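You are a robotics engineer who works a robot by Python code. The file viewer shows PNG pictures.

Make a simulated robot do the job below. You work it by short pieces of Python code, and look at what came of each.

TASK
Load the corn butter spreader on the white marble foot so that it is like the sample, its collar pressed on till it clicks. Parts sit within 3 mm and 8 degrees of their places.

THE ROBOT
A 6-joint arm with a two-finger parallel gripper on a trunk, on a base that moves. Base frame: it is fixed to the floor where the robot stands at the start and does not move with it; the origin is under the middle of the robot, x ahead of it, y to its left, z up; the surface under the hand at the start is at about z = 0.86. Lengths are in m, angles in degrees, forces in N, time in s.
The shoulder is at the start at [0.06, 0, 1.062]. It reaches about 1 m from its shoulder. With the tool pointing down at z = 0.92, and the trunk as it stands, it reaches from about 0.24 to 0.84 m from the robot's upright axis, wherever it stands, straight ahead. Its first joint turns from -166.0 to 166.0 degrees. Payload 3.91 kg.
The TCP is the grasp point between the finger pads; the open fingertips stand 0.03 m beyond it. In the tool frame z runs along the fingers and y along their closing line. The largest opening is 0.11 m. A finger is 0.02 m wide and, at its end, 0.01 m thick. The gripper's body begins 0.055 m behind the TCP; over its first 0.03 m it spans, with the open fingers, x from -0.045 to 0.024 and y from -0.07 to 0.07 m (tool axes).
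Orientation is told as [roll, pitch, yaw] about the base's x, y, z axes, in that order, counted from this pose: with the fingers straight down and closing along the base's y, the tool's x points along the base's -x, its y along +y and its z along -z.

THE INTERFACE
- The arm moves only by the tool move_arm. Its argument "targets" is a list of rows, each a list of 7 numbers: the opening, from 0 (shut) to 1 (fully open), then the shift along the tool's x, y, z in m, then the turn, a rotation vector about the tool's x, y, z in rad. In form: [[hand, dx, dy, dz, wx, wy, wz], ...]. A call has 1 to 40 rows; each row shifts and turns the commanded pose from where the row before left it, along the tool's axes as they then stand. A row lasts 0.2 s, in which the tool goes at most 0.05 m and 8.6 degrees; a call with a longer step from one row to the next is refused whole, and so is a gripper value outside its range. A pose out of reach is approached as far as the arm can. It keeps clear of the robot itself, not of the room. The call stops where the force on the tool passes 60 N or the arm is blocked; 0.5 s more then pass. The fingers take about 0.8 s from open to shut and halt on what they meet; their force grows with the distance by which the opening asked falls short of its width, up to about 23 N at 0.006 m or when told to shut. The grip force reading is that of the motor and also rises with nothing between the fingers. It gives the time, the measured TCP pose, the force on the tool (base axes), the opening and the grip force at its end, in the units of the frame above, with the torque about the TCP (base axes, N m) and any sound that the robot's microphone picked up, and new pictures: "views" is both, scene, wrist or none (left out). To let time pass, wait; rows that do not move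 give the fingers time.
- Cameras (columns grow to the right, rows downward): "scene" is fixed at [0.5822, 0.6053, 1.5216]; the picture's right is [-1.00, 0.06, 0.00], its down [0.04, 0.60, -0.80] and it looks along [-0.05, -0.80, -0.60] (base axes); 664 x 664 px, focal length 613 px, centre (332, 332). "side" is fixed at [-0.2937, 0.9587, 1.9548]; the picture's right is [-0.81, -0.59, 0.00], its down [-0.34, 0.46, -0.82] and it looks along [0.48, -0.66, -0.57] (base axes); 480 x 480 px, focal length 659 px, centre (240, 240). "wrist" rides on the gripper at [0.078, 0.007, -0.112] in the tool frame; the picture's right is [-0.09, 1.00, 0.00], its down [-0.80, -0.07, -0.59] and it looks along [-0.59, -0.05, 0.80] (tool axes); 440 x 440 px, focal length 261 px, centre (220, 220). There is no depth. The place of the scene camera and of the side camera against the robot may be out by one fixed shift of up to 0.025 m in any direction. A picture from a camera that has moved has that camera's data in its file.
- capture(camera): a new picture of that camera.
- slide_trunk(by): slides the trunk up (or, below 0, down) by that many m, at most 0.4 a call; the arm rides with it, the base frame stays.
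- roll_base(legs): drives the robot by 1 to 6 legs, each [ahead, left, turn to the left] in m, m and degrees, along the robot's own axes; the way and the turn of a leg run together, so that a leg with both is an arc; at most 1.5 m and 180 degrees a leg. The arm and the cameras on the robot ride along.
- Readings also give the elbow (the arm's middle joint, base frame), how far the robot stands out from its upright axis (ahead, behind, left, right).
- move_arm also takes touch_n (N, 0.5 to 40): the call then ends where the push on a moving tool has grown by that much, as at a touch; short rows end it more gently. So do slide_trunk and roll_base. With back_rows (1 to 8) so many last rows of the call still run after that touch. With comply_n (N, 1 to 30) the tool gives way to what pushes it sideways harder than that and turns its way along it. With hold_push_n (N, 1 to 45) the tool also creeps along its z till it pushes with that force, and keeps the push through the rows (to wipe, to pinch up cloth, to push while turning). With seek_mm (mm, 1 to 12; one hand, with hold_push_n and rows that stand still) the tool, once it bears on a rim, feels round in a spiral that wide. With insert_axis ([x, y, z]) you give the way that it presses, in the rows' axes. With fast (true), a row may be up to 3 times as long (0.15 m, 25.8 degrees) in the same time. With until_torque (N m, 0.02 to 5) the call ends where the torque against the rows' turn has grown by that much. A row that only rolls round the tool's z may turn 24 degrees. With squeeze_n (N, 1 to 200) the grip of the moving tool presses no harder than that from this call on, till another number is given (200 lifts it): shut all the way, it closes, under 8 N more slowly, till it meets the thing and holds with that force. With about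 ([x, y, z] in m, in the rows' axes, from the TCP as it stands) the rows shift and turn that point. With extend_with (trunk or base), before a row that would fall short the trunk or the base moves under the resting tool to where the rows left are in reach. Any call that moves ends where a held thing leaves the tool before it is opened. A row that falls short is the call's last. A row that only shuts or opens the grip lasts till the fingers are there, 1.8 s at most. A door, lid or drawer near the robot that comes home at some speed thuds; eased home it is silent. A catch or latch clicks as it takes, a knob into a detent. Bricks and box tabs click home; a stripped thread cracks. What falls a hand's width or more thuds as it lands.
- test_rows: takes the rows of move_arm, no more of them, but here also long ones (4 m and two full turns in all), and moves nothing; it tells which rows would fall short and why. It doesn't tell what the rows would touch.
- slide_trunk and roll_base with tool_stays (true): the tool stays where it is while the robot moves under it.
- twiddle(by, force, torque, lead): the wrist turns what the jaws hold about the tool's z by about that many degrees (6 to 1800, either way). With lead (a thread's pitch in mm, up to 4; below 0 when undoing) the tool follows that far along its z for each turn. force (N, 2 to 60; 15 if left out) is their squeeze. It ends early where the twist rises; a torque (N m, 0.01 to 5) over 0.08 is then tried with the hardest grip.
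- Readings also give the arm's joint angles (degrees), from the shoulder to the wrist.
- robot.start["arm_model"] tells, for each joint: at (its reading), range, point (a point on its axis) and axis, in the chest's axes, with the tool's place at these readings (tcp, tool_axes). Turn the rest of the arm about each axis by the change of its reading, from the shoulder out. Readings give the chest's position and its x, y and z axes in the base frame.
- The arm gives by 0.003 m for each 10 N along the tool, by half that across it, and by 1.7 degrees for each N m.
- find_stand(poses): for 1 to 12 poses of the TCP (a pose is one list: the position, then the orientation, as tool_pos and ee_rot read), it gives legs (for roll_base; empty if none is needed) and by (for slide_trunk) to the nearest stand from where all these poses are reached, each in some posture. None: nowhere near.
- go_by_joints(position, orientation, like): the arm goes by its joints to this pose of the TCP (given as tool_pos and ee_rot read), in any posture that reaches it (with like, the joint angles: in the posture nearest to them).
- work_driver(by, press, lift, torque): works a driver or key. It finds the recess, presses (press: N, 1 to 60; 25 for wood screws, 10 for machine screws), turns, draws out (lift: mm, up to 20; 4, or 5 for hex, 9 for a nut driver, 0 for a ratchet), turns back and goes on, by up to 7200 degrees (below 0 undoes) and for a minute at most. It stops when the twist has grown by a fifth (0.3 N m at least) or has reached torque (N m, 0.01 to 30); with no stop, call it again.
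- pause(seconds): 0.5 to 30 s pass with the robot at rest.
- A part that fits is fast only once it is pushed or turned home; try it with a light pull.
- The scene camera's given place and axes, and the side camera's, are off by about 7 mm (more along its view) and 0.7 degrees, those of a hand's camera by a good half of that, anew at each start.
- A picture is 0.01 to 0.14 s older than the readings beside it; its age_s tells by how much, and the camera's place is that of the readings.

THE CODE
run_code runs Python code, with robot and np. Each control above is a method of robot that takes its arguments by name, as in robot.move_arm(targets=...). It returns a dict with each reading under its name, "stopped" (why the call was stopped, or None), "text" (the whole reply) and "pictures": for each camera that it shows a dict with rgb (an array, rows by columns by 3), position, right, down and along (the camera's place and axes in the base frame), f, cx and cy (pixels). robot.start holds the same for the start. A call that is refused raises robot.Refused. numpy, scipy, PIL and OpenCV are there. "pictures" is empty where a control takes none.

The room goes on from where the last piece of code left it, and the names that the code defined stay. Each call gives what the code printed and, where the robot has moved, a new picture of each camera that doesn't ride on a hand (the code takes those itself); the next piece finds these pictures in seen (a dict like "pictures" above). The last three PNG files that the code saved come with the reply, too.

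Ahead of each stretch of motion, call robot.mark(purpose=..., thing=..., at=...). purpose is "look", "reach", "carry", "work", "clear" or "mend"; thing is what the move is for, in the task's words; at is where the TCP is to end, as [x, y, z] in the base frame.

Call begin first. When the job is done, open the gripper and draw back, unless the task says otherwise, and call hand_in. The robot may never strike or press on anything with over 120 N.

Request:
begin()

```text
The code runs in /workdir/runs/start0.
clock: 0.0
tool_pos: [0.3746, -0.3205, 1.103]
ee_rot: [0.0, 0.0, 0.1]
ft_force: [-0.9, -0.3, 0.4]
moment: [0.0, 0.01, 0.03]
gripper_width: 0.1104
finger_force: 0.1
joint angles: [37.2, 23.0, 0.0, 86.9, 0.0, 70.1, -37.2]
elbow: [0.1587, -0.0737, 1.4783]
trunk travel left (down, up): [-0.477, 0.063]
robot x, y, heading: [0.0007, 0.0013, -0.0]
stands out: [0.468, 0.28, 0.28, 0.391]
chest position: [0.0003, -0.0009, 1.0623]
chest axes: [[1.0, 0.0, -0.0005], [0.0, 1.0, 0.0009], [0.0005, -0.0009, 1.0]]
at 0 s; pictures: scene, side
```

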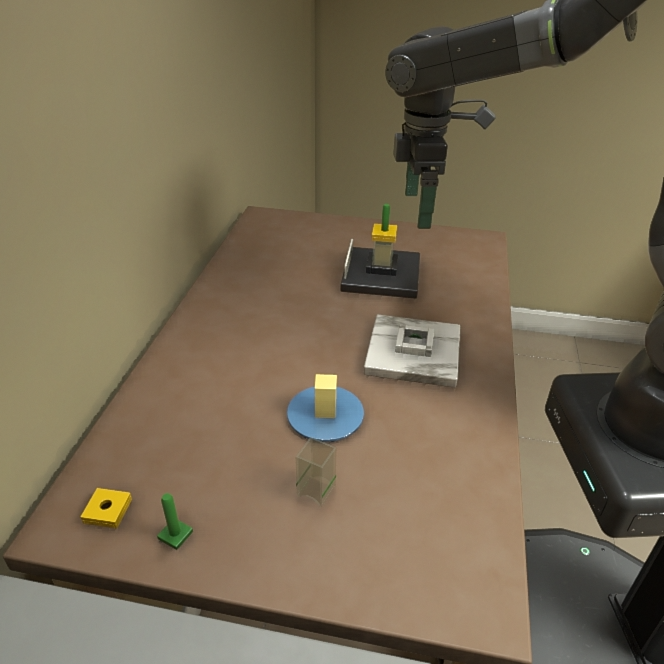

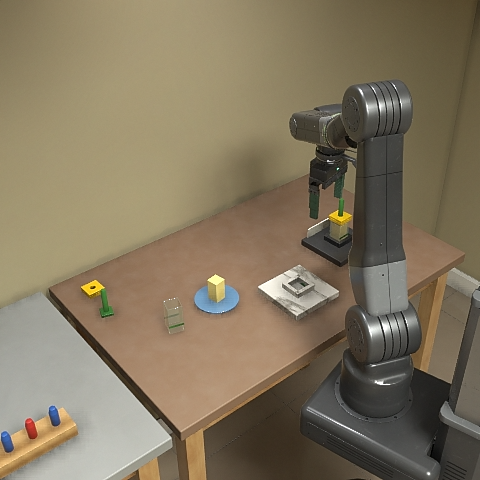

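```python
from PIL import Image
import cv2, json
print({k:(v if k not in('pictures','text') else '') for k,v in robot.start.items()})
def crop(p,box,s,name):
    im=Image.fromarray(p['rgb'] if isinstance(p,dict) else p).crop(box)
    im=im.resize((int(im.width*s),int(im.height*s)),Image.BICUBIC); im.save(name); return im
P=robot.start['pictures']
for k,v in P.items(): print(k,{a:b for a,b in v.items() if a!='rgb'})
w=robot.capture(camera='wrist'); W0=w['pictures']['wrist']
print({a:b for a,b in W0.items() if a!='rgb'})
crop(P['scene'],(320,185,480,405),5,'a.png')
crop(P['scene'],(60,350,400,570),3.5,'b.png')
crop(W0,(0,0,440,440),2,'c.png')
```

```text
{'stopped': None, 'text': '', 'clock': 0.0, 'tool_pos': [0.3746, -0.3205, 1.103], 'ee_rot': [0.0, 0.0, 0.1], 'ft_force': [-0.9, -0.3, 0.4], 'moment': [0.0, 0.01, 0.03], 'gripper_width': 0.1104, 'finger_force': 0.1, 'joint angles': [37.2, 23.0, 0.0, 86.9, 0.0, 70.1, -37.2], 'elbow': [0.1587, -0.0737, 1.4783], 'trunk travel left (down, up)': [-0.477, 0.063], 'robot x, y, heading': [0.0007, 0.0013, -0.0], 'stands out': [0.468, 0.28, 0.28, 0.391], 'chest position': [0.0003, -0.0009, 1.0623], 'chest axes': [[1.0, 0.0, -0.0005], [0.0, 1.0, 0.0009], [0.0005, -0.0009, 1.0]], 'pictures': '', 'arm_model': {'at': [37.16, 22.98, 0.0, 86.93, 0.0, 70.09, -37.16], 'range': [[-164.0, 164.0], [-84.0, 118.0], [0.0, 0.0], [2.0, 152.0], [-164.0, 164.0], [-115.0, 115.0], [-172.0, 172.0]], 'point': [[0.0595, 0.0008, -0.1799], [0.0594, 0.0009, 0.0001], [0.0995, -0.0294, 0.119], [0.1563, -0.0723, 0.4157], [0.2291, -0.1275, 0.3295], [0.3733, -0.3185, 0.2464], [0.3733, -0.3185, 0.1764]], 'axis': [[0.0005, -0.0009, -1.0], [0.6041, 0.7969, -0.0004], [0.0, 0.0, 0.0], [0.6041, 0.7969, -0.0004], [0.7495, -0.5683, -0.3397], [0.6041, 0.7969, -0.0004], [0.0005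, -0.001, -1.0]], 'slides': [False, False, False, False, False, False, False], 'tcp': [0.3734, -0.3187, 0.0414], 'tool_axes': [[-1.0, -0.0001, -0.0005], [-0.0001, 1.0, -0.001], [0.0005, -0.001, -1.0]]}}
scene {'position': array([0.5822, 0.6053, 1.5216]), 'right': array([-0.9981,  0.0617,  0.    ]), 'down': array([ 0.0372,  0.6011, -0.7983]), 'along': array([-0.0493, -0.7968, -0.6022]), 'f': 613.1, 'cx': 332.0, 'cy': 332.0, 'age_s': 0.133}
wrist {'position': array([ 0.296 , -0.3127,  1.2135]), 'right': array([8.690e-02, 9.962e-01, 4.000e-04]), 'down': array([ 0.8014, -0.0702,  0.594 ]), 'along': array([ 0.5919, -0.0513, -0.8045]), 'f': 260.9, 'cx': 220.0, 'cy': 220.0, 'age_s': 0.133}
side {'position': array([-0.2937,  0.9587,  1.9548]), 'right': array([-0.806, -0.592,  0.   ]), 'down': array([-0.3399,  0.4627, -0.8188]), 'along': array([ 0.4847, -0.6599, -0.5741]), 'f': 659.4, 'cx': 240.0, 'cy': 240.0, 'age_s': 0.126}
{'position': array([ 0.296 , -0.3127,  1.2135]), 'right': array([8.690e-02, 9.962e-01, 4.000e-04]), 'down': array([ 0.8014, -0.0702,  0.594 ]), 'along': array([ 0.5919, -0.0513, -0.8045]), 'f': 260.9, 'cx': 220.0, 'cy': 220.0, 'age_s': 0.133}
at 0 s; pictures: a.png, b.png, c.png
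```

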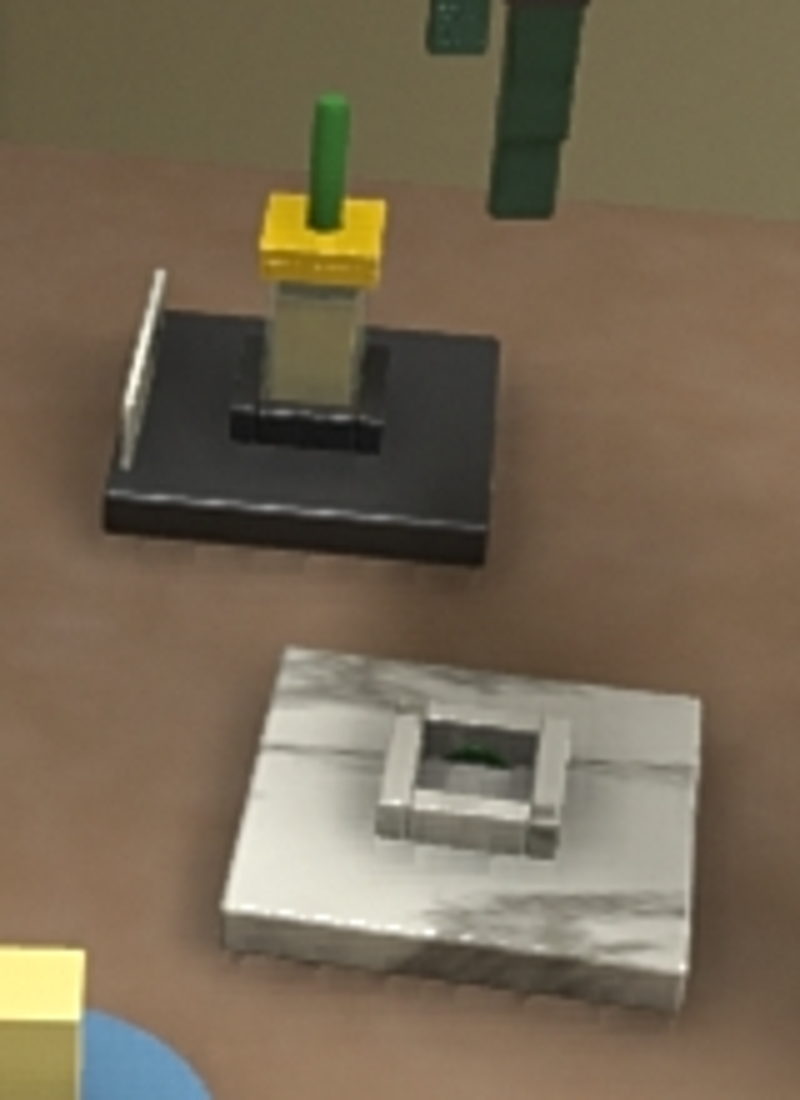

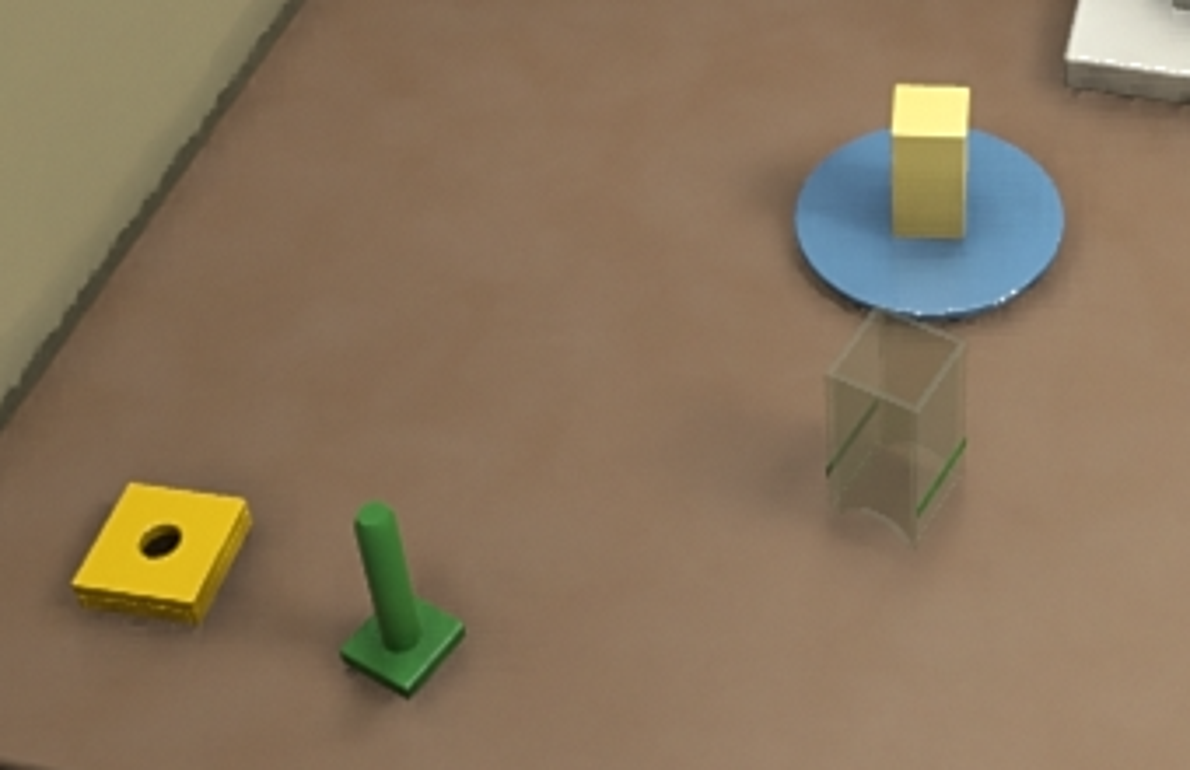

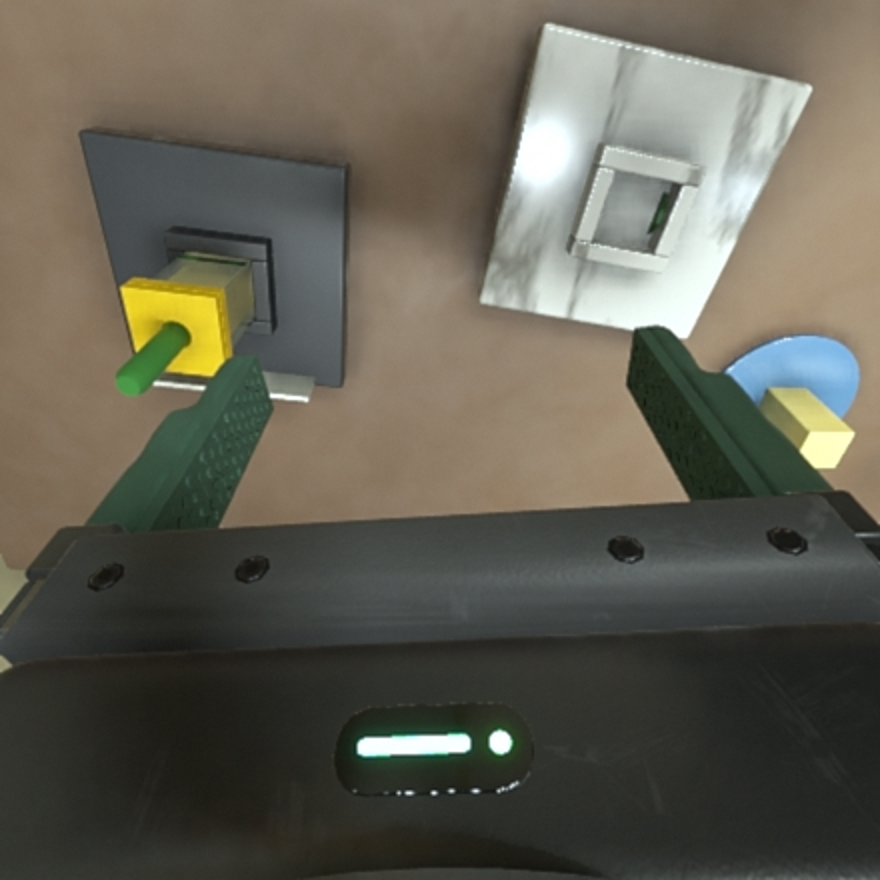

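```python
crop(W0,(40,90,180,220),7,'a.png')
crop(W0,(265,50,375,160),9,'b.png')
crop(P['side'],(240,180,380,330),7,'c.png')
```

```text
at 0 s; pictures: a.png, b.png, c.png
```

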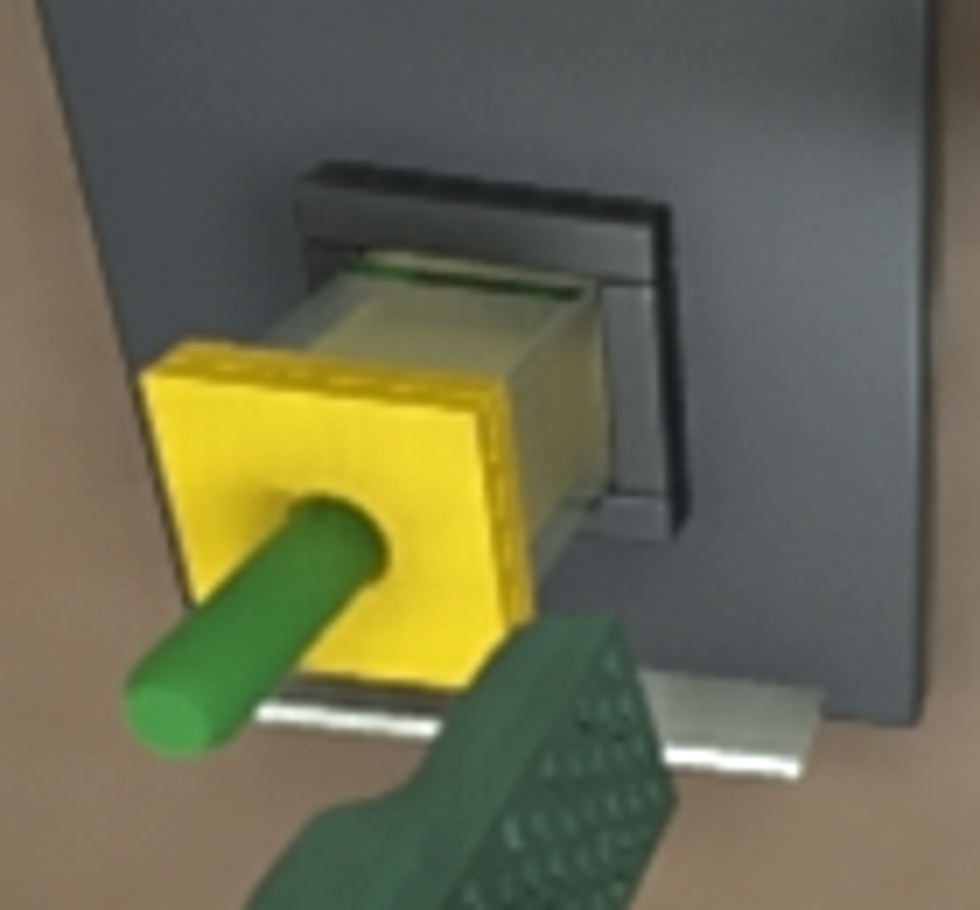

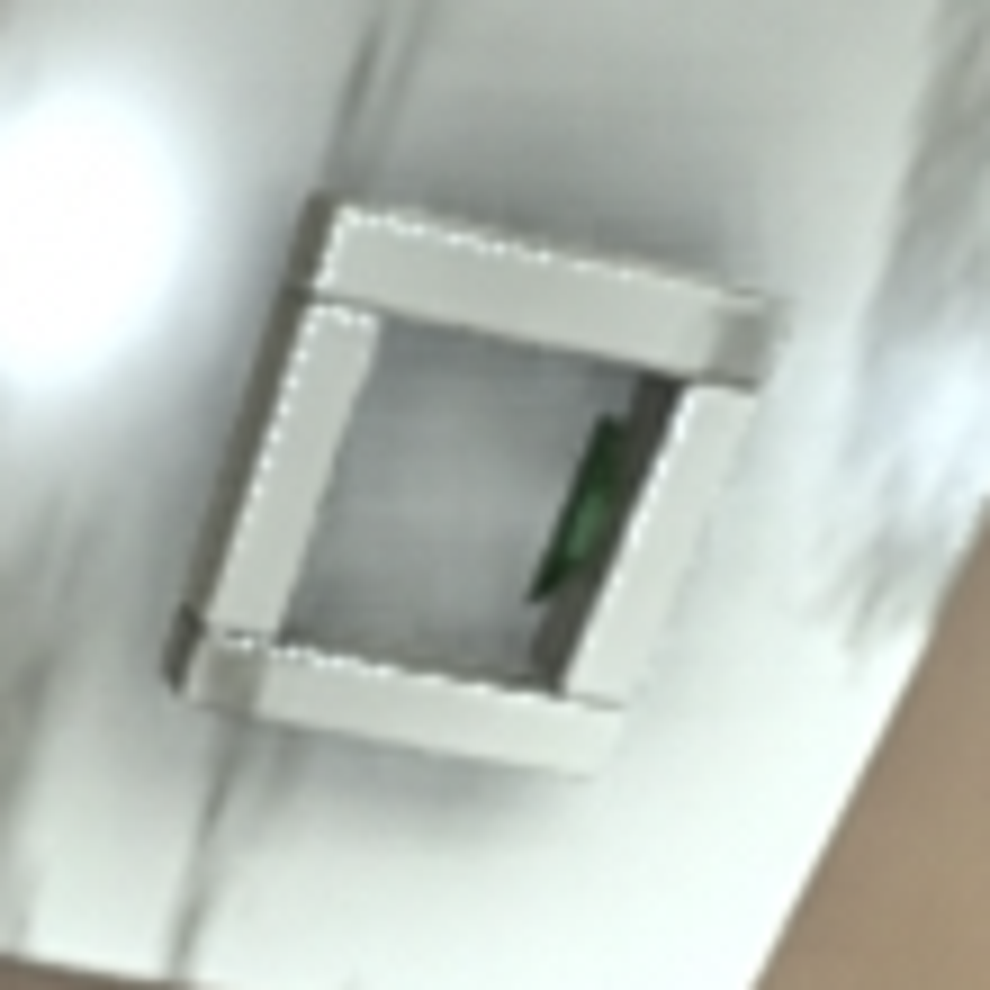

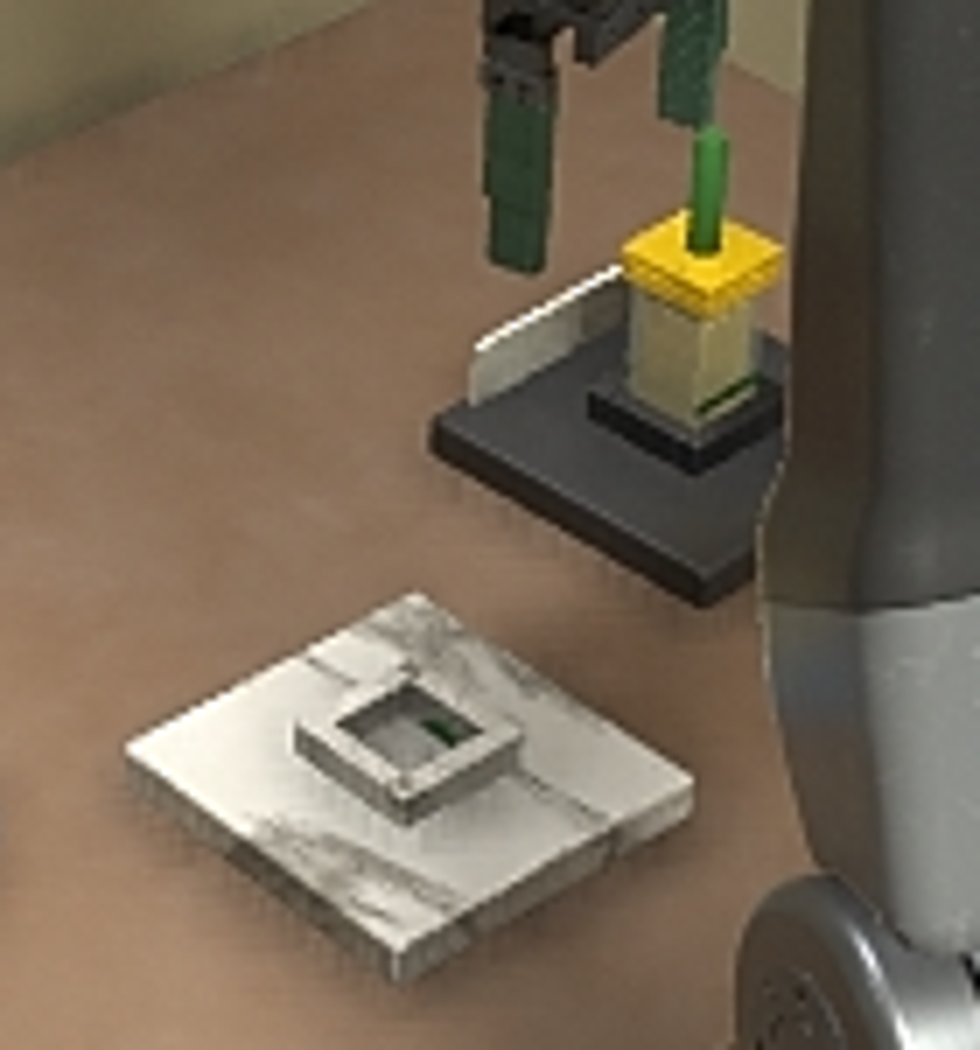

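```python
crop(P['scene'],(275,425,355,515),11,'a.png')
crop(P['side'],(65,260,250,350),7,'b.png')
crop(P['scene'],(70,475,210,560),9,'c.png')
```

```text
at 0 s; pictures: a.png, b.png, c.png
```

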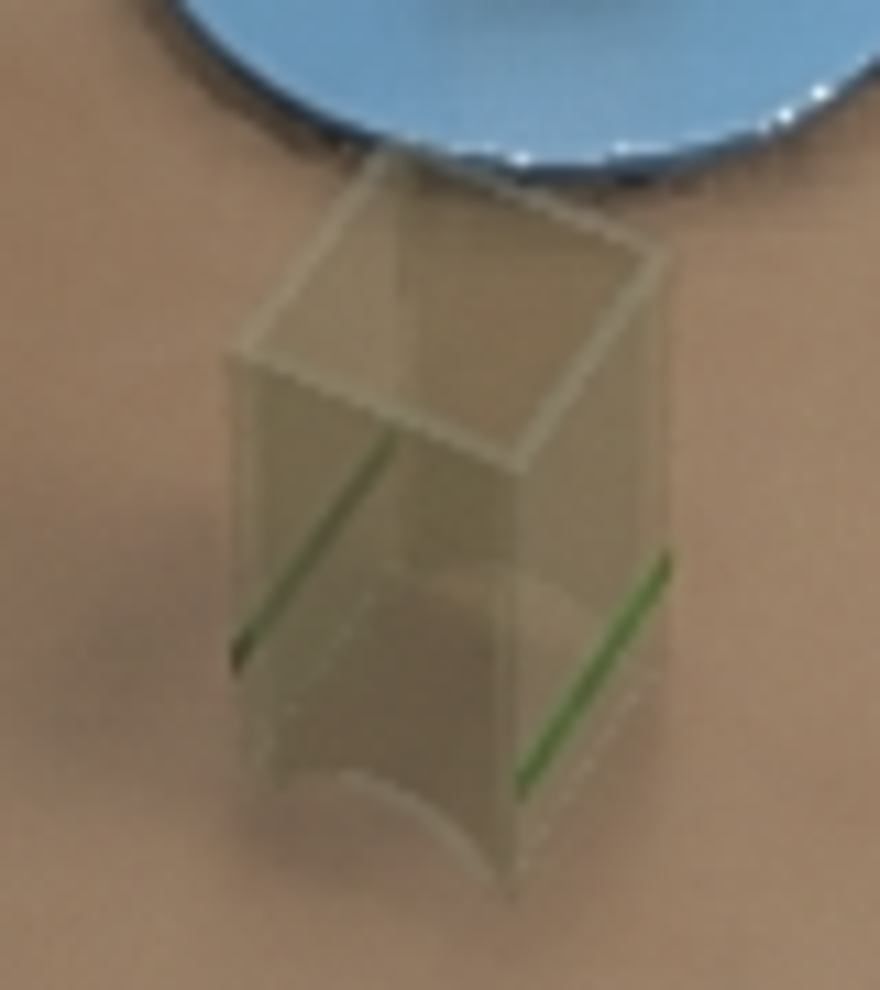

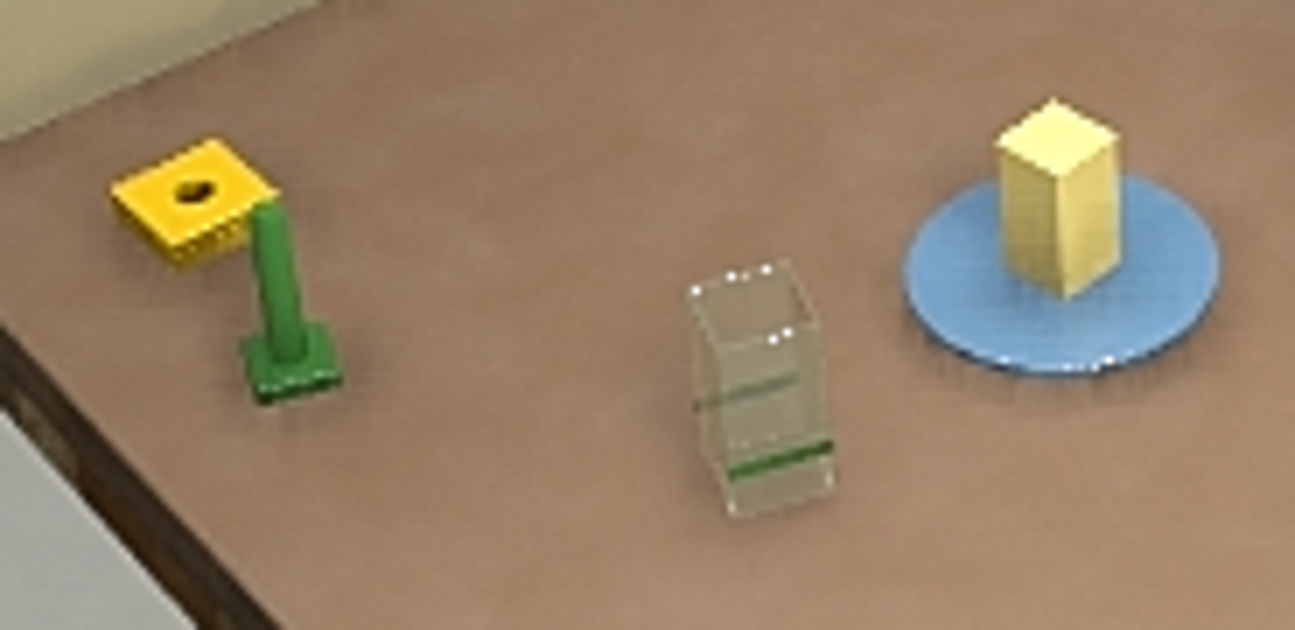

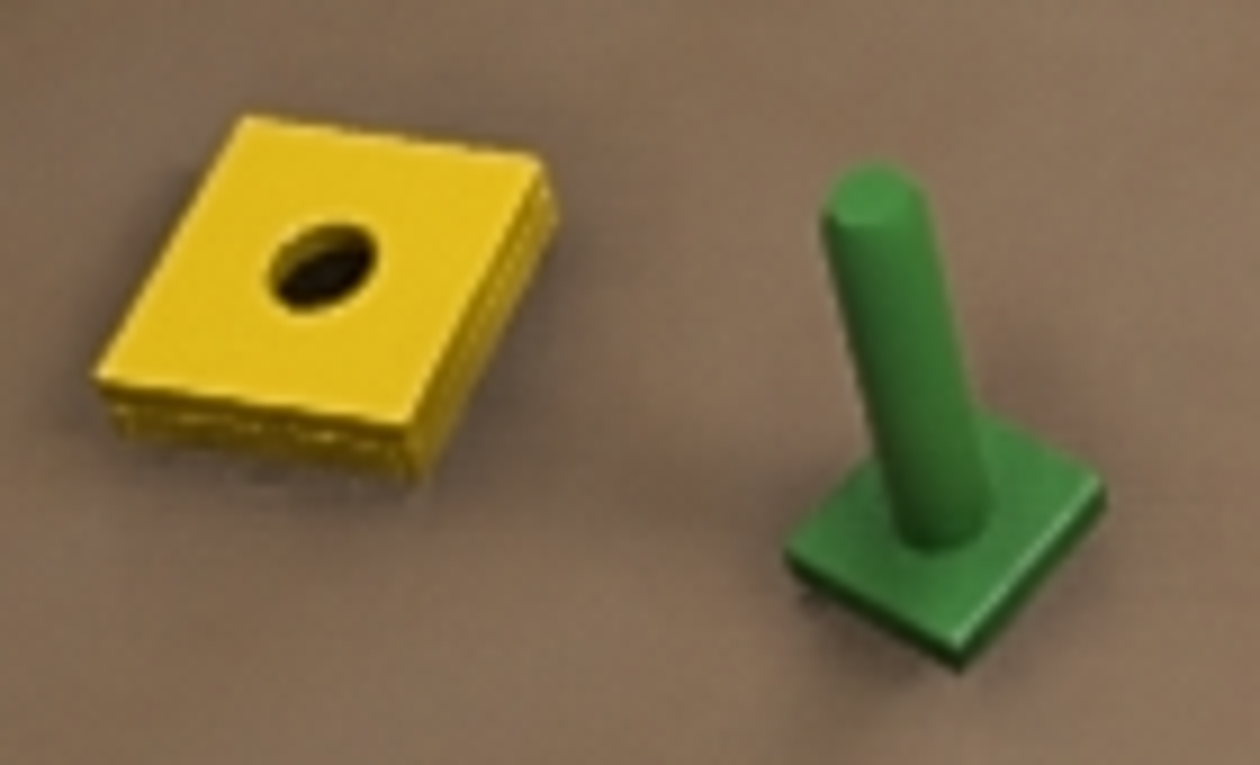

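```python
from scipy.spatial.transform import Rotation as Rot
from scipy.optimize import least_squares
np.set_printoptions(precision=4,suppress=True,linewidth=150)
S0=P['scene'];D0=P['side']
def ray(c,u,v):
    d=np.array(c['along'])+np.array(c['right'])*(u-c['cx'])/c['f']+np.array(c['down'])*(v-c['cy'])/c['f']
    return np.array(c['position']),d/np.linalg.norm(d)
def proj(c,X):
    X=np.asarray(X,float)-np.array(c['position'])
    z=X@np.array(c['along'])
    return np.stack([c['cx']+c['f']*(X@np.array(c['right']))/z,c['cy']+c['f']*(X@np.array(c['down']))/z],-1)
def onz(c,u,v,z):
    o,d=ray(c,u,v); return o+d*(z-o[2])/d[2]
def tri(obs):
    A=np.zeros((3,3));b=np.zeros(3)
    for c,(u,v) in obs:
        o,d=ray(c,u,v);M=np.eye(3)-np.outer(d,d);A+=M;b+=M@o
    X=np.linalg.solve(A,b);return X,[np.round(proj(c,X)-np.array(p),1) for c,p in obs]
def cp(o,s,*pts): return [(o[0]+p[0]/s,o[1]+p[1]/s) for p in pts]
obs={}
def add(names,cam,pts):
    for n,p in zip(names,pts): obs.setdefault(n,{})[cam]=p
add(['f+-','f--','f-+','f++'],'S',cp((320,185),5,(288,648),(701,697),(689,972),(223,910)))
add(['f+-','f--','f-+','f++'],'D',cp((240,180),7,(416,591),(694,779),(398,953),(125,748)))
add(['f+-','f--','f-+','f++'],'W',cp((0,0),2,(481,301),(546,23),(812,85),(688,338)))
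add(['k+-','k--','k-+','k++'],'S',cp((320,185),5,(270,193),(386,201),(382,258),(260,249)))
add(['k--','k-+','k++'],'D',cp((240,180),7,(786,251),(709,293),(622,250)))
add(['k--','k-+'],'W',cp((40,90),7,(140,373),(476,412)))
add(['rod'],'S',cp((320,185),5,(331,103)));add(['rod'],'D',cp((240,180),7,(711,135)));add(['rod'],'W',cp((40,90),7,(171,718)))
add(['s+-','s--','s-+','s++'],'S',cp((275,425),11,(393,140),(671,250),(519,474),(229,353)))
add(['s+-','s--','s-+','s++'],'D',cp((65,260),7,(789,260),(822,324),(718,351),(688,289)))
add(['b+-','b--','b-+','b++'],'S',cp((60,350),3.5,(896,85),(969,87),(967,136),(892,134)))
add(['b+-','b--','b-+','b++'],'D',cp((65,260),7,(1054,99),(1120,136),(1060,176),(994,143)))
add(['c+-','c--','c-+','c++'],'S',cp((70,475),9,(243,115),(542,156),(411,427),(93,376)))
add(['c+-','c--','c-+','c++'],'D',cp((65,260),7,(215,138),(280,195),(174,247),(109,189)))
add(['prod'],'S',cp((70,475),9,(873,195)));add(['prod'],'D',cp((65,260),7,(268,209)))
add(['p--','p-+','p++'],'S',cp((70,475),9,(1104,482),(959,648),(785,550)))
add(['p--','p-+','p++'],'D',cp((65,260),7,(342,371),(258,390),(240,340)))
C={'S':S0,'D':D0,'W':W0}
for n,o in obs.items():
    print(n,*tri([(C[k],p) for k,p in o.items()]), tri([(C[k],p) for k,p in o.items() if k!='W'])[0])
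crop(P['scene'],(385,120,465,240),8,'a.png')
crop(W0,(30,160,160,280),8,'b.png')
crop(W0,(300,150,435,270),8,'c.png')
```

```text
f+- [ 0.4353 -0.3003  0.8659] [array([3.9, 3. ]), array([-1.9, -2.1]), array([-2.9,  0.4])] [ 0.4385 -0.3189  0.8529]
f-- [ 0.2895 -0.2613  0.8669] [array([4.9, 2.5]), array([-2., -2.]), array([-4.6,  2.8])] [ 0.2913 -0.2802  0.8529]
f-+ [ 0.3275 -0.1155  0.867 ] [array([5.3, 2.5]), array([-2.3, -2.5]), array([-5.3,  0.9])] [ 0.3292 -0.1331  0.8509]
f++ [ 0.4736 -0.1537  0.8669] [array([4.9, 3.1]), array([-2.6, -2.9]), array([-3.4, -0.8])] [ 0.4779 -0.1751  0.8481]
k+- [0.5248 0.1902 1.3087] [array([ 0., -0.])] [0.5248 0.1902 1.3087]
k-- [ 0.3795 -0.4908  0.9463] [array([1.9, 3.5]), array([-0.6, -2. ]), array([-2.4,  1.1])] [ 0.3805 -0.4978  0.9435]
k-+ [ 0.3885 -0.4416  0.9483] [array([2. , 3.2]), array([-0.8, -1.9]), array([-2.5,  0.5])] [ 0.3893 -0.4501  0.9443]
k++ [ 0.4355 -0.4614  0.9424] [array([1. , 3.5]), array([ 0.3, -2.5])] [ 0.4355 -0.4614  0.9424]
rod [ 0.4083 -0.4717  0.9999] [array([1.4, 3.1]), array([-0.5, -2. ]), array([-1.8,  0.3])] [ 0.4087 -0.4762  0.9981]
s+- [0.575  0.0331 0.9045] [array([0.4, 4.2]), array([ 0.9, -2.1])] [0.575  0.0331 0.9045]
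s-- [0.5423 0.0535 0.9053] [array([0.4, 4.1]), array([ 0.9, -2. ])] [0.5423 0.0535 0.9053]
s-+ [0.5623 0.0854 0.9042] [array([0.3, 3.8]), array([ 0.9, -1.8])] [0.5623 0.0854 0.9042]
s++ [0.5958 0.0633 0.9012] [array([0.3, 4.4]), array([ 1. , -2.1])] [0.5958 0.0633 0.9012]
b+- [ 0.562  -0.1018  0.8991] [array([0.7, 4.2]), array([ 0.7, -2.4])] [ 0.562  -0.1018  0.8991]
b-- [ 0.53   -0.1005  0.8974] [array([0.7, 4.1]), array([ 0.7, -2.4])] [ 0.53   -0.1005  0.8974]
b-+ [ 0.5331 -0.0687  0.8975] [array([0.7, 4.3]), array([ 0.8, -2.4])] [ 0.5331 -0.0687  0.8975]
b++ [ 0.5649 -0.0703  0.8979] [array([0.7, 4.8]), array([ 0.9, -2.7])] [ 0.5649 -0.0703  0.8979]
c+- [0.8788 0.033  0.8191] [array([-0. ,  5.8]), array([ 1.3, -2.6])] [0.8788 0.033  0.8191]
c-- [0.83   0.0449 0.8209] [array([-0. ,  5.6]), array([ 1.3, -2.5])] [0.83   0.0449 0.8209]
c-+ [0.8409 0.0909 0.8186] [array([-0.3,  5.1]), array([ 1.3, -2.1])] [0.8409 0.0909 0.8186]
c++ [0.8917 0.0776 0.8153] [array([-0.4,  5.8]), array([ 1.4, -2.4])] [0.8917 0.0776 0.8153]
prod [0.7582 0.1099 0.8905] [array([-0. ,  5.5]), array([ 1.2, -2.3])] [0.7582 0.1099 0.8905]
p-- [0.737  0.105  0.8181] [array([-0.2,  4.1]), array([ 1.1, -1.7])] [0.737  0.105  0.8181]
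p-+ [0.7549 0.1307 0.8172] [array([-0.3,  4. ]), array([ 1.1, -1.6])] [0.7549 0.1307 0.8172]
p++ [0.7829 0.1127 0.8156] [array([-0.3,  4.6]), array([ 1.2, -1.9])] [0.7829 0.1127 0.8156]
at 0 s; pictures: a.png, b.png, c.png
```

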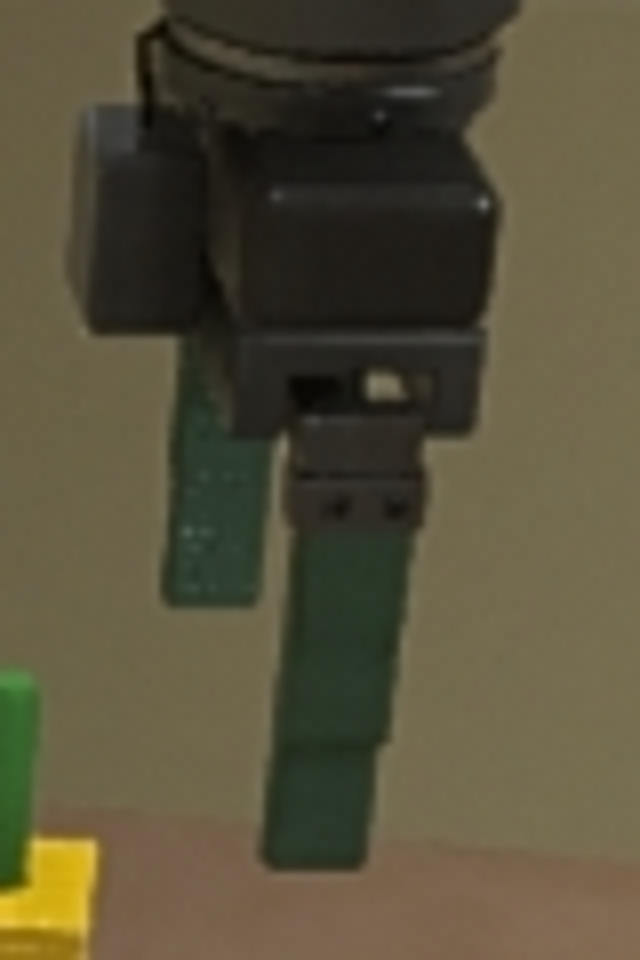

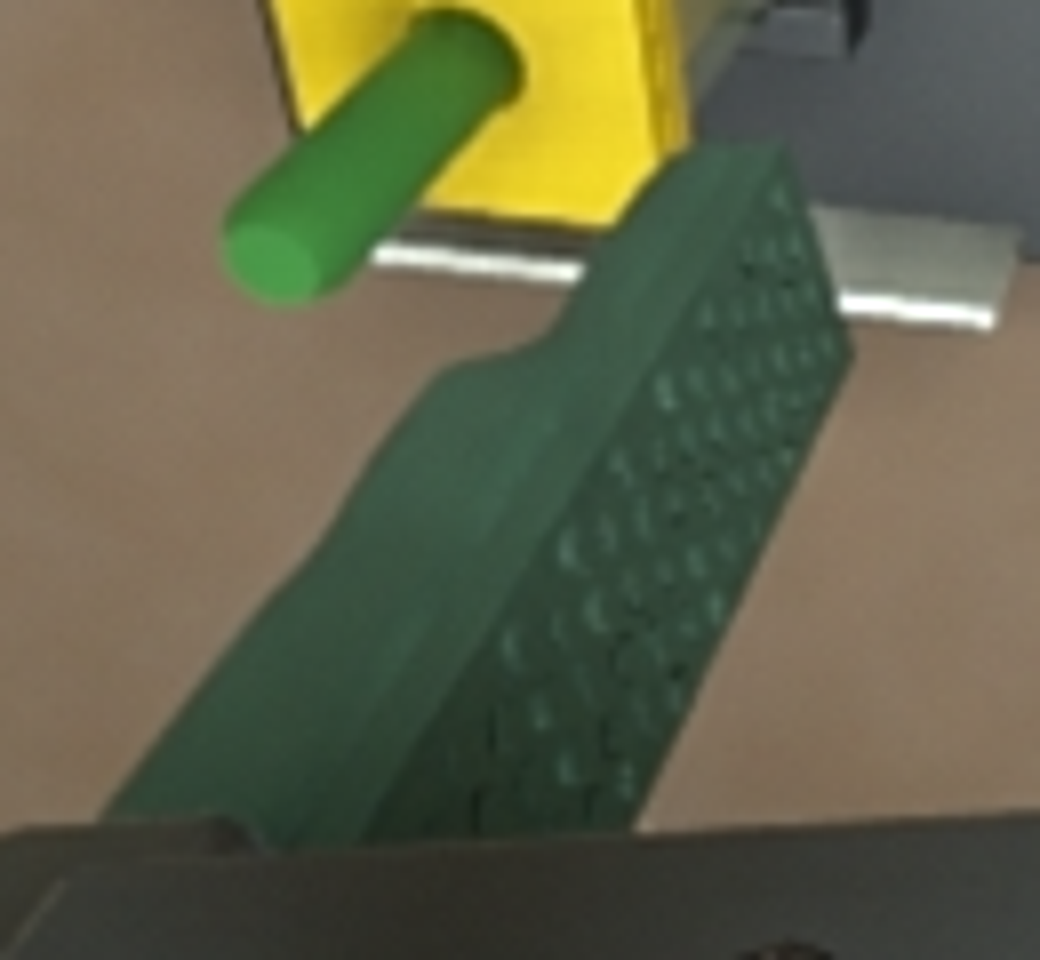

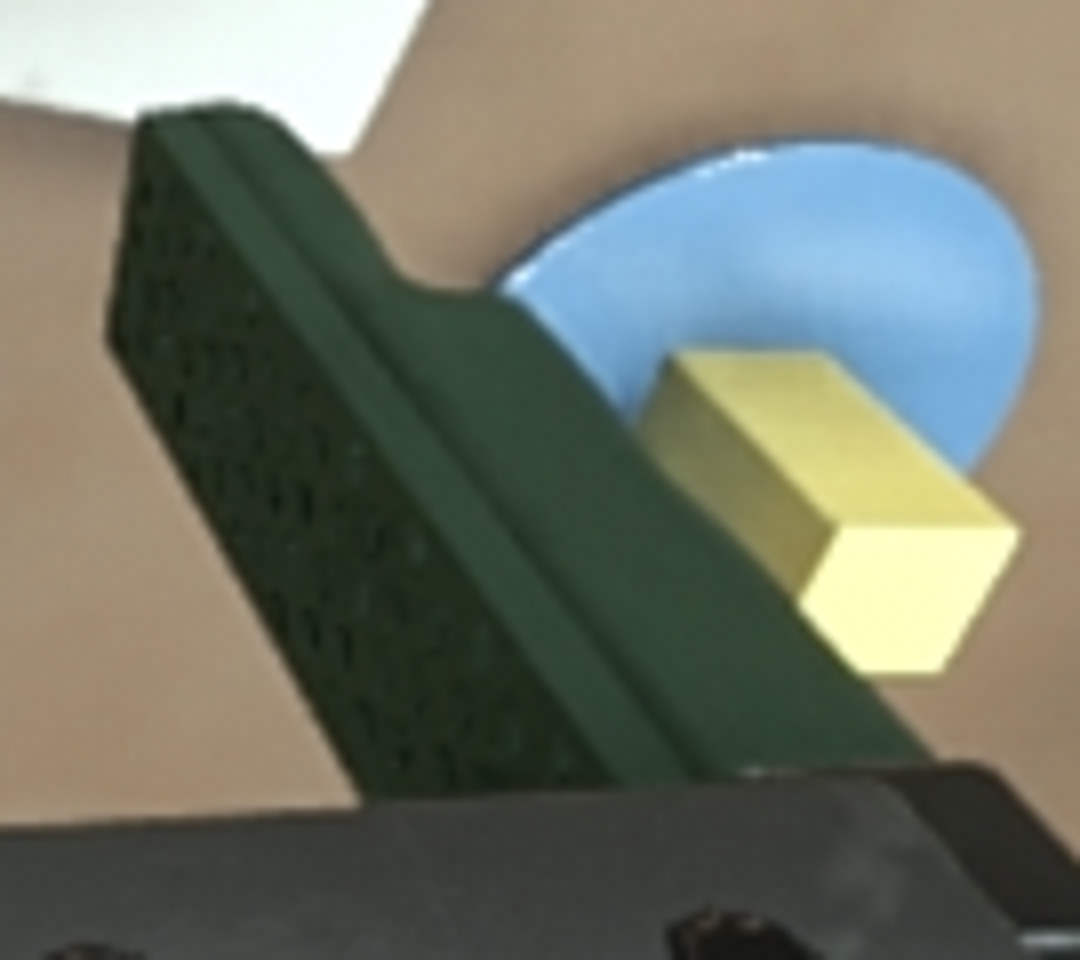

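```python
R0=np.diag([-1.,1,-1])
def Rtool(rpy): return Rot.from_euler('xyz',rpy,degrees=True).as_matrix()@R0
def pose(r): return np.array(r['tool_pos']),Rtool(r['ee_rot'])
p0,Rt0=pose(robot.start)
def camR(c): return np.stack([c['right'],c['down'],c['along']],1)
print(Rt0.T@(W0['position']-p0), Rt0.T@camR(W0))
def adj(c,d):
    # d: shift in base, rotvec in camera axes
    R=camR(c)@Rot.from_rotvec(d[3:6]).as_matrix()
    o=dict(c);o['position']=np.array(c['position'])+d[:3];o['right'],o['down'],o['along']=R.T;return o
def adjw(c,d):
    R=camR(c);dd=np.array(d,float).copy();dd[:3]=R@d[:3];return adj(c,dd)
add(['b--','b-+','b++'],'W',cp((300,150),8,(838,524),(1023,527),(940,675)))
add(['B--','B-+'],'W',cp((300,150),8,(670,351),(826,353)))
add(['B-+','B++'],'S',cp((60,350),3.5,(964,238),(894,237)))
add(['B--','B-+','B++'],'D',cp((65,260),7,(1121,262),(1066,299),(1003,262)))
add(['g--','g-+','g++'],'W',cp((0,0),2,(79,131),(346,166),(341,387)))
add(['g+-','g--','g-+','g++'],'S',cp((320,185),5,(160,311),(500,338),(488,527),(104,491)))
add(['g-+','g++'],'D',cp((240,180),7,(706,575),(430,420)))
add(['r+-','r--','r-+','r++'],'W',cp((265,50),9,(187,698),(339,203),(788,297),(594,778)))
add(['i+-','i--','i-+','i++'],'W',cp((265,50),9,(277,637),(384,310),(684,377),(563,694)))
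add(['i+-','i--','i-+','i++'],'S',cp((320,185),5,(425,720),(540,729),(531,801),(412,789)))
add(['r-+','r++'],'S',cp((320,185),5,(560,821),(376,805)))
add(['r-+','r++','r--'],'D',cp((240,180),7,(406,796),(295,723),(524,733)))
add(['i+-','i--','i-+','i++'],'D',cp((240,180),7,(411,682),(484,730),(409,771),(337,724)))
tips=[('W',(0.01,-0.0552,0.03),cp((30,160),8,(783,143))[0],1),('W',(-0.01,-0.0552,0.03),cp((30,160),8,(855,355))[0],1),
('W',(0.01,0.0552,0.03),cp((300,150),8,(140,113))[0],1),('W',(-0.01,0.0552,0.03),cp((300,150),8,(104,340))[0],1),
('S',(0,0.063,0.03),cp((385,120),8,(313,870))[0],.7),('S',(0,-0.0552,0.03),cp((385,120),8,(211,607))[0],.7),
('D',(0,0.063,0.03),cp((240,180),7,(511,270))[0],1)]
sq=['f','k','s','b','c','p','g','r','i']
def corner(q,sx,sy):
    c,s=np.cos(q[3]),np.sin(q[3]);a,b=sx*q[4]/2,sy*q[4]/2
    return np.array([q[0]+c*a-s*b,q[1]+s*a+c*b,q[2]])
init={'f':(.38,-.21,.87,-.25,.15),'k':(.41,-.47,.95,-.2,.048),'s':(.57,.06,.92,-.55,.038),'b':(.55,-.08,.92,-.05,.032),'c':(.86,.06,.86,-.25,.048),'p':(.76,.11,.86,-.6,.032),'g':(.41,-.47,.87,-.2,.15),'r':(.38,-.21,.885,-.25,.06),'i':(.38,-.21,.885,-.25,.04)}
def unpack(x):
    cams={'S':adj(S0,x[0:6]),'D':adj(D0,x[6:12]),'W':adjw(W0,x[12:18])}
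    Q={n:x[18+5*i:23+5*i] for i,n in enumerate(sq)}
    return cams,Q,x[18+5*len(sq):]
def res(x,show=False):
    cams,Q,e=unpack(x);r=[]
    for n,o in obs.items():
        if n=='rod':X=np.r_[Q['k'][:2],e[0]]
        elif n=='prod':X=np.r_[Q['p'][:2],e[1]]
        else:
            q=Q[n[0].lower()].copy()
            if n[0]=='B':q[2]=e[2]
            X=corner(q,1 if n[1]=='+' else -1,1 if n[2]=='+' else -1)
        for k,p in o.items():
            d=proj(cams[k],X)-p; r+=list(d/0.4)
            if show and np.abs(d).max()>.6:print(n,k,d)
    for k,t,p,s in tips:
        d=proj(cams[k],p0+Rt0@np.array(t))-p;r+=list(d/s)
        if show:print(k,t,d)
    r+=list((x[0:3]-e[3:6])/.006)+list((x[6:9]-e[3:6])/.006)+list(e[3:6]/.015)+list(x[3:6]/.009)+list(x[9:12]/.009)+list(x[12:15]/.003)+list(x[15:18]/.005)
    for a in 'ri': r+=list((Q[a][[0,1,3]]-Q['f'][[0,1,3]])/.0002)
    r+=[(Q['r'][2]-Q['i'][2])/.0001,(Q['g'][2]-Q['f'][2])/.0003,(Q['g'][4]-Q['f'][4])/.0003,(Q['k'][4]-Q['c'][4])/.0003,(Q['c'][2]-Q['f'][2]+.005)/.003,(Q['p'][2]-Q['f'][2]+.013)/.003]
    return np.array(r)
x0=np.r_[np.zeros(18),np.concatenate([init[n] for n in sq]),1.0,.92,.86,0,0,0]
sol=least_squares(res,x0,x_scale=.01);res(sol.x,True)
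cams,Q,e=unpack(sol.x);print(sol.cost,sol.x[:18].reshape(3,6),e)
for n in sq:print(n,Q[n],np.degrees(Q[n][3]))
```

```text
[ 0.0786  0.0079 -0.1105] [[-0.0886 -0.8013 -0.5918]
 [ 0.996  -0.0716 -0.0523]
 [-0.0004 -0.594   0.8045]]
f-- W [-0.6731  0.3111]
b++ W [-0.0883 -0.6343]
g-+ W [-0.228   0.8407]
g++ S [0.6352 0.7106]
g+- S [-1.2253 -0.4163]
r-+ W [1.1118 0.4974]
r-+ S [-0.1039  0.6686]
r++ S [ 1.0387 -0.7194]
i-- S [0.0005 0.6837]
i++ W [-0.6892 -0.4447]
W (0.01, -0.0552, 0.03) [ 0.5777 -0.5076]
W (-0.01, -0.0552, 0.03) [0.6971 1.0668]
W (0.01, 0.0552, 0.03) [-0.605  -1.2658]
W (-0.01, 0.0552, 0.03) [-0.4658  0.498 ]
S (0, 0.063, 0.03) [-0.0773 -0.5919]
S (0, -0.0552, 0.03) [-0.007  -0.1088]
D (0, 0.063, 0.03) [ 0.1263 -0.5882]
67.5067644966096 [[-0.0053 -0.0131  0.0009 -0.004   0.0072 -0.0072]
 [ 0.0015 -0.0148 -0.0008  0.0057 -0.0041  0.0129]
 [-0.0023  0.0013  0.0017  0.0011  0.0001 -0.0049]] [ 1.0146  0.9344  0.8686 -0.0018 -0.0129  0.    ]
f [ 0.3793 -0.2101  0.8781 -0.258   0.1475] -14.781813618524449
k [ 0.4025 -0.4614  0.9631 -0.1991  0.0459] -11.409685656179855
s [ 0.5579  0.0715  0.9361 -0.548   0.0369] -31.398279445713293
b [ 0.5379 -0.0709  0.9267 -0.0932  0.0308] -5.3414076214685995
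c [ 0.8268  0.0871  0.872  -0.214   0.0459] -12.262928940555692
p [ 0.7349  0.1285  0.8657 -0.5807  0.0303] -33.27434588871278
g [ 0.4016 -0.4618  0.8782 -0.2106  0.1472] -12.069286860069857
r [ 0.3794 -0.2102  0.8949 -0.258   0.0584] -14.781415271333817
i [ 0.3795 -0.2102  0.8949 -0.258   0.039 ] -14.781513529738127
at 0 s; pictures: none, as the robot has not moved
```

```python
cmd={'p':np.array([0.374,-0.320,1.1025]),'R':Rtool([0,0,0]),'g':1.0}
def plan(pts,yaw=None,g=None,v=0.04,blend=0.04,rot=(0,1),gs=(0,1),nmin=2,R=None):
    pts=[cmd['p']]+[np.array(p,float) for p in pts]
    path=[pts[0]]
    for i in range(1,len(pts)-1):
        a,b,c=pts[i-1],pts[i],pts[i+1]
        la,lc=np.linalg.norm(a-b),np.linalg.norm(c-b)
        A=b+(a-b)/la*min(blend,la*(.7 if i==1 else .5));Cc=b+(c-b)/lc*min(blend,lc*(.7 if i==len(pts)-2 else .5))
        for t in np.linspace(0,1,15):path.append((1-t)**2*A+2*t*(1-t)*b+t*t*Cc)
    path.append(pts[-1]);path=np.array(path)
    s=np.r_[0,np.cumsum(np.linalg.norm(np.diff(path,axis=0),axis=1))];L=s[-1]
    R1=R if R is not None else (cmd['R'] if yaw is None else Rtool([0,0,yaw]))
    rv=Rot.from_matrix(cmd['R'].T@R1).as_rotvec()
    g1=cmd['g'] if g is None else g
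    n=int(max(nmin,np.ceil(L/v*1.35),np.ceil(np.degrees(np.linalg.norm(rv))/7*1.35/(rot[1]-rot[0]))))
    tt=np.linspace(0,1,1001);vel=np.clip(np.minimum(tt,1-tt)/.25,0,1);vel=np.sin(vel*np.pi/2);u=np.cumsum(vel);u/=u[-1]
    rows=[];p,Rc=cmd['p'].copy(),cmd['R'].copy()
    for k in range(1,n+1):
        f=np.interp(k/n,tt,u)
        q=np.array([np.interp(f*L,s,path[:,j]) for j in range(3)]) if L>0 else p
        Rn=cmd['R']@Rot.from_rotvec(rv*np.clip((f-rot[0])/(rot[1]-rot[0]),0,1)).as_matrix()
        gg=cmd['g']+(g1-cmd['g'])*np.clip((f-gs[0])/(gs[1]-gs[0]),0,1)
        rows.append([float(gg),*map(float,Rc.T@(q-p)),*map(float,Rot.from_matrix(Rc.T@Rn).as_rotvec())]);p,Rc=q,Rn
    return rows
log=[]
def run(rows,views='wrist',**kw):
    r=robot.move_arm(targets=rows,views=views,**kw)
    for w in rows:
        cmd['p']=cmd['p']+cmd['R']@np.array(w[1:4]);cmd['R']=cmd['R']@Rot.from_rotvec(w[4:7]).as_matrix();cmd['g']=w[0]
    print(r['text']);print('cmd',cmd['p'],'diff',np.array(r['tool_pos'])-cmd['p'])
    if 'wrist' in r['pictures']:
        c=r['pictures']['wrist'];print('cam in cmd frame',cmd['R'].T@(c['position']-cmd['p']),np.degrees(Rot.from_matrix(cmd['R'].T@camR(c)@(R0.T@camR(W0)).T).as_rotvec()))
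    log.append((r,{k:np.copy(v) for k,v in cmd.items()}));return r
print(robot.find_stand(poses=[[0.558,0.0715,0.93,0,0,-31.4],[0.379,-0.21,0.95,0,0,-14.8],[0.379,-0.21,1.08,0,0,-14.8],[0.735,0.1285,0.93,0,0,-33],[0.827,0.087,0.892,0,0,-12],[0.827,0.087,0.96,0,0,-12]])['text'])
for z in (0.892,0.95,1.0):
  for x in (0.827,0.84):
    d=cmd['R'].T@(np.array([x,0.087,z])-cmd['p'])
    print(x,z,robot.test_rows(targets=[[1,*map(float,d),0,0,0.21]])['text'])
```

```text
legs: [[0.225, -0.075, 0.0], [0.0, 0.0, 15.0]]
by: -0.2
0.827 0.892 every row is in reach
0.84 0.892 every row is in reach
0.827 0.95 every row is in reach
0.84 0.95 every row is in reach
0.827 1.0 every row is in reach
0.84 1.0 would fall short: row 1 (row 1: joint 3 at its end (1 is at the shoulder); short by 0.008 m and 0.0 degrees; the last pose is in reach with the trunk moved by 0.05 m; with extend_with the robot looks for a place from which the rows are in reach)
at 0 s; pictures: scene, side
```

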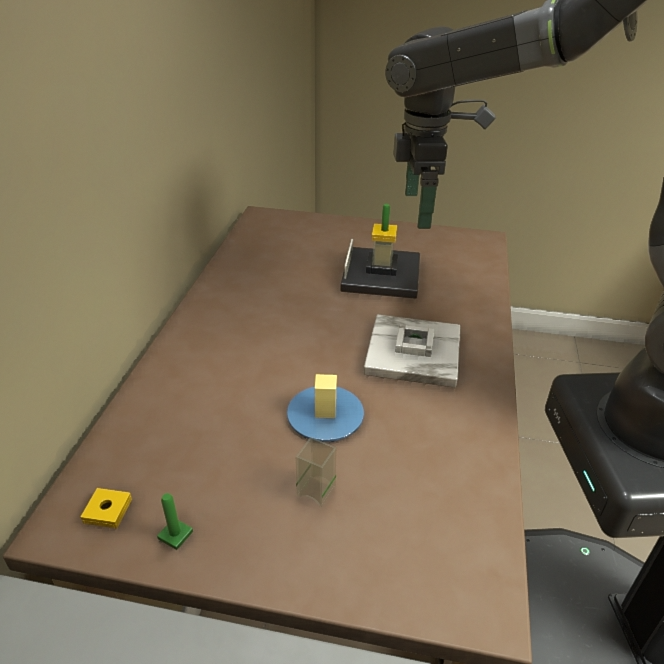

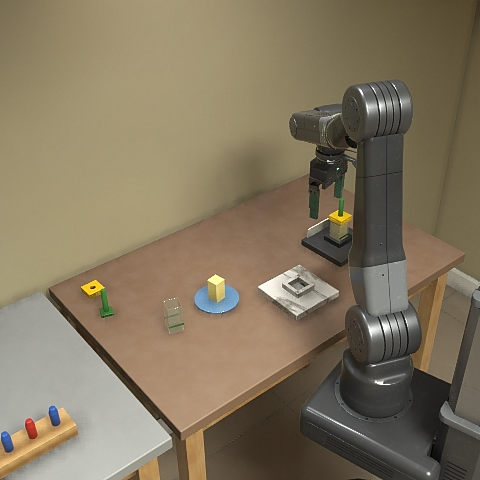

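```python
robot.mark(purpose='reach',thing='clear sleeve of the butter spreader',at=[0.558,0.0715,0.932])
rows=plan([[0.558,0.0715,1.05],[0.558,0.0715,0.99]],yaw=-31.4,g=0.65,blend=0.08,rot=(0,.9))
print(len(rows),robot.test_rows(targets=rows)['text'])
r=run(rows);W1=r['pictures']['wrist']
crop(W1,(0,0,440,440),2,'a.png');crop(W1,(130,80,330,280),5,'b.png')
```

```text
17 every row is in reach
clock: 4.2
tool_pos: [0.5594, 0.0717, 0.9904]
ee_rot: [0.0, 0.1, -31.3]
ft_force: [0.3, -0.2, 0.3]
moment: [0.01, -0.01, 0.02]
gripper_width: 0.0725
finger_force: 0.0
joint angles: [-15.6, 37.8, 0.0, 85.0, 0.2, 57.3, 46.7]
elbow: [0.2755, 0.0617, 1.4314]
joints allow a turn about the tool's z of: [120.0, -220.0]
trunk travel left (down, up): [-0.477, 0.063]
robot x, y, heading: [0.0007, 0.0013, -0.0]
stands out: [0.609, 0.28, 0.28, 0.28]
chest position: [0.0016, 0.0003, 1.0621]
chest axes: [[1.0, 0.0, -0.0012], [0.0, 1.0, -0.0004], [0.0012, 0.0004, 1.0]]
cmd [0.558  0.0715 0.99  ] diff [0.0014 0.0002 0.0004]
cam in cmd frame [ 0.0776  0.0087 -0.113 ] [ 0.1317  0.2359 -0.1831]
at 4 s; pictures: scene, side, a.png, b.png
```

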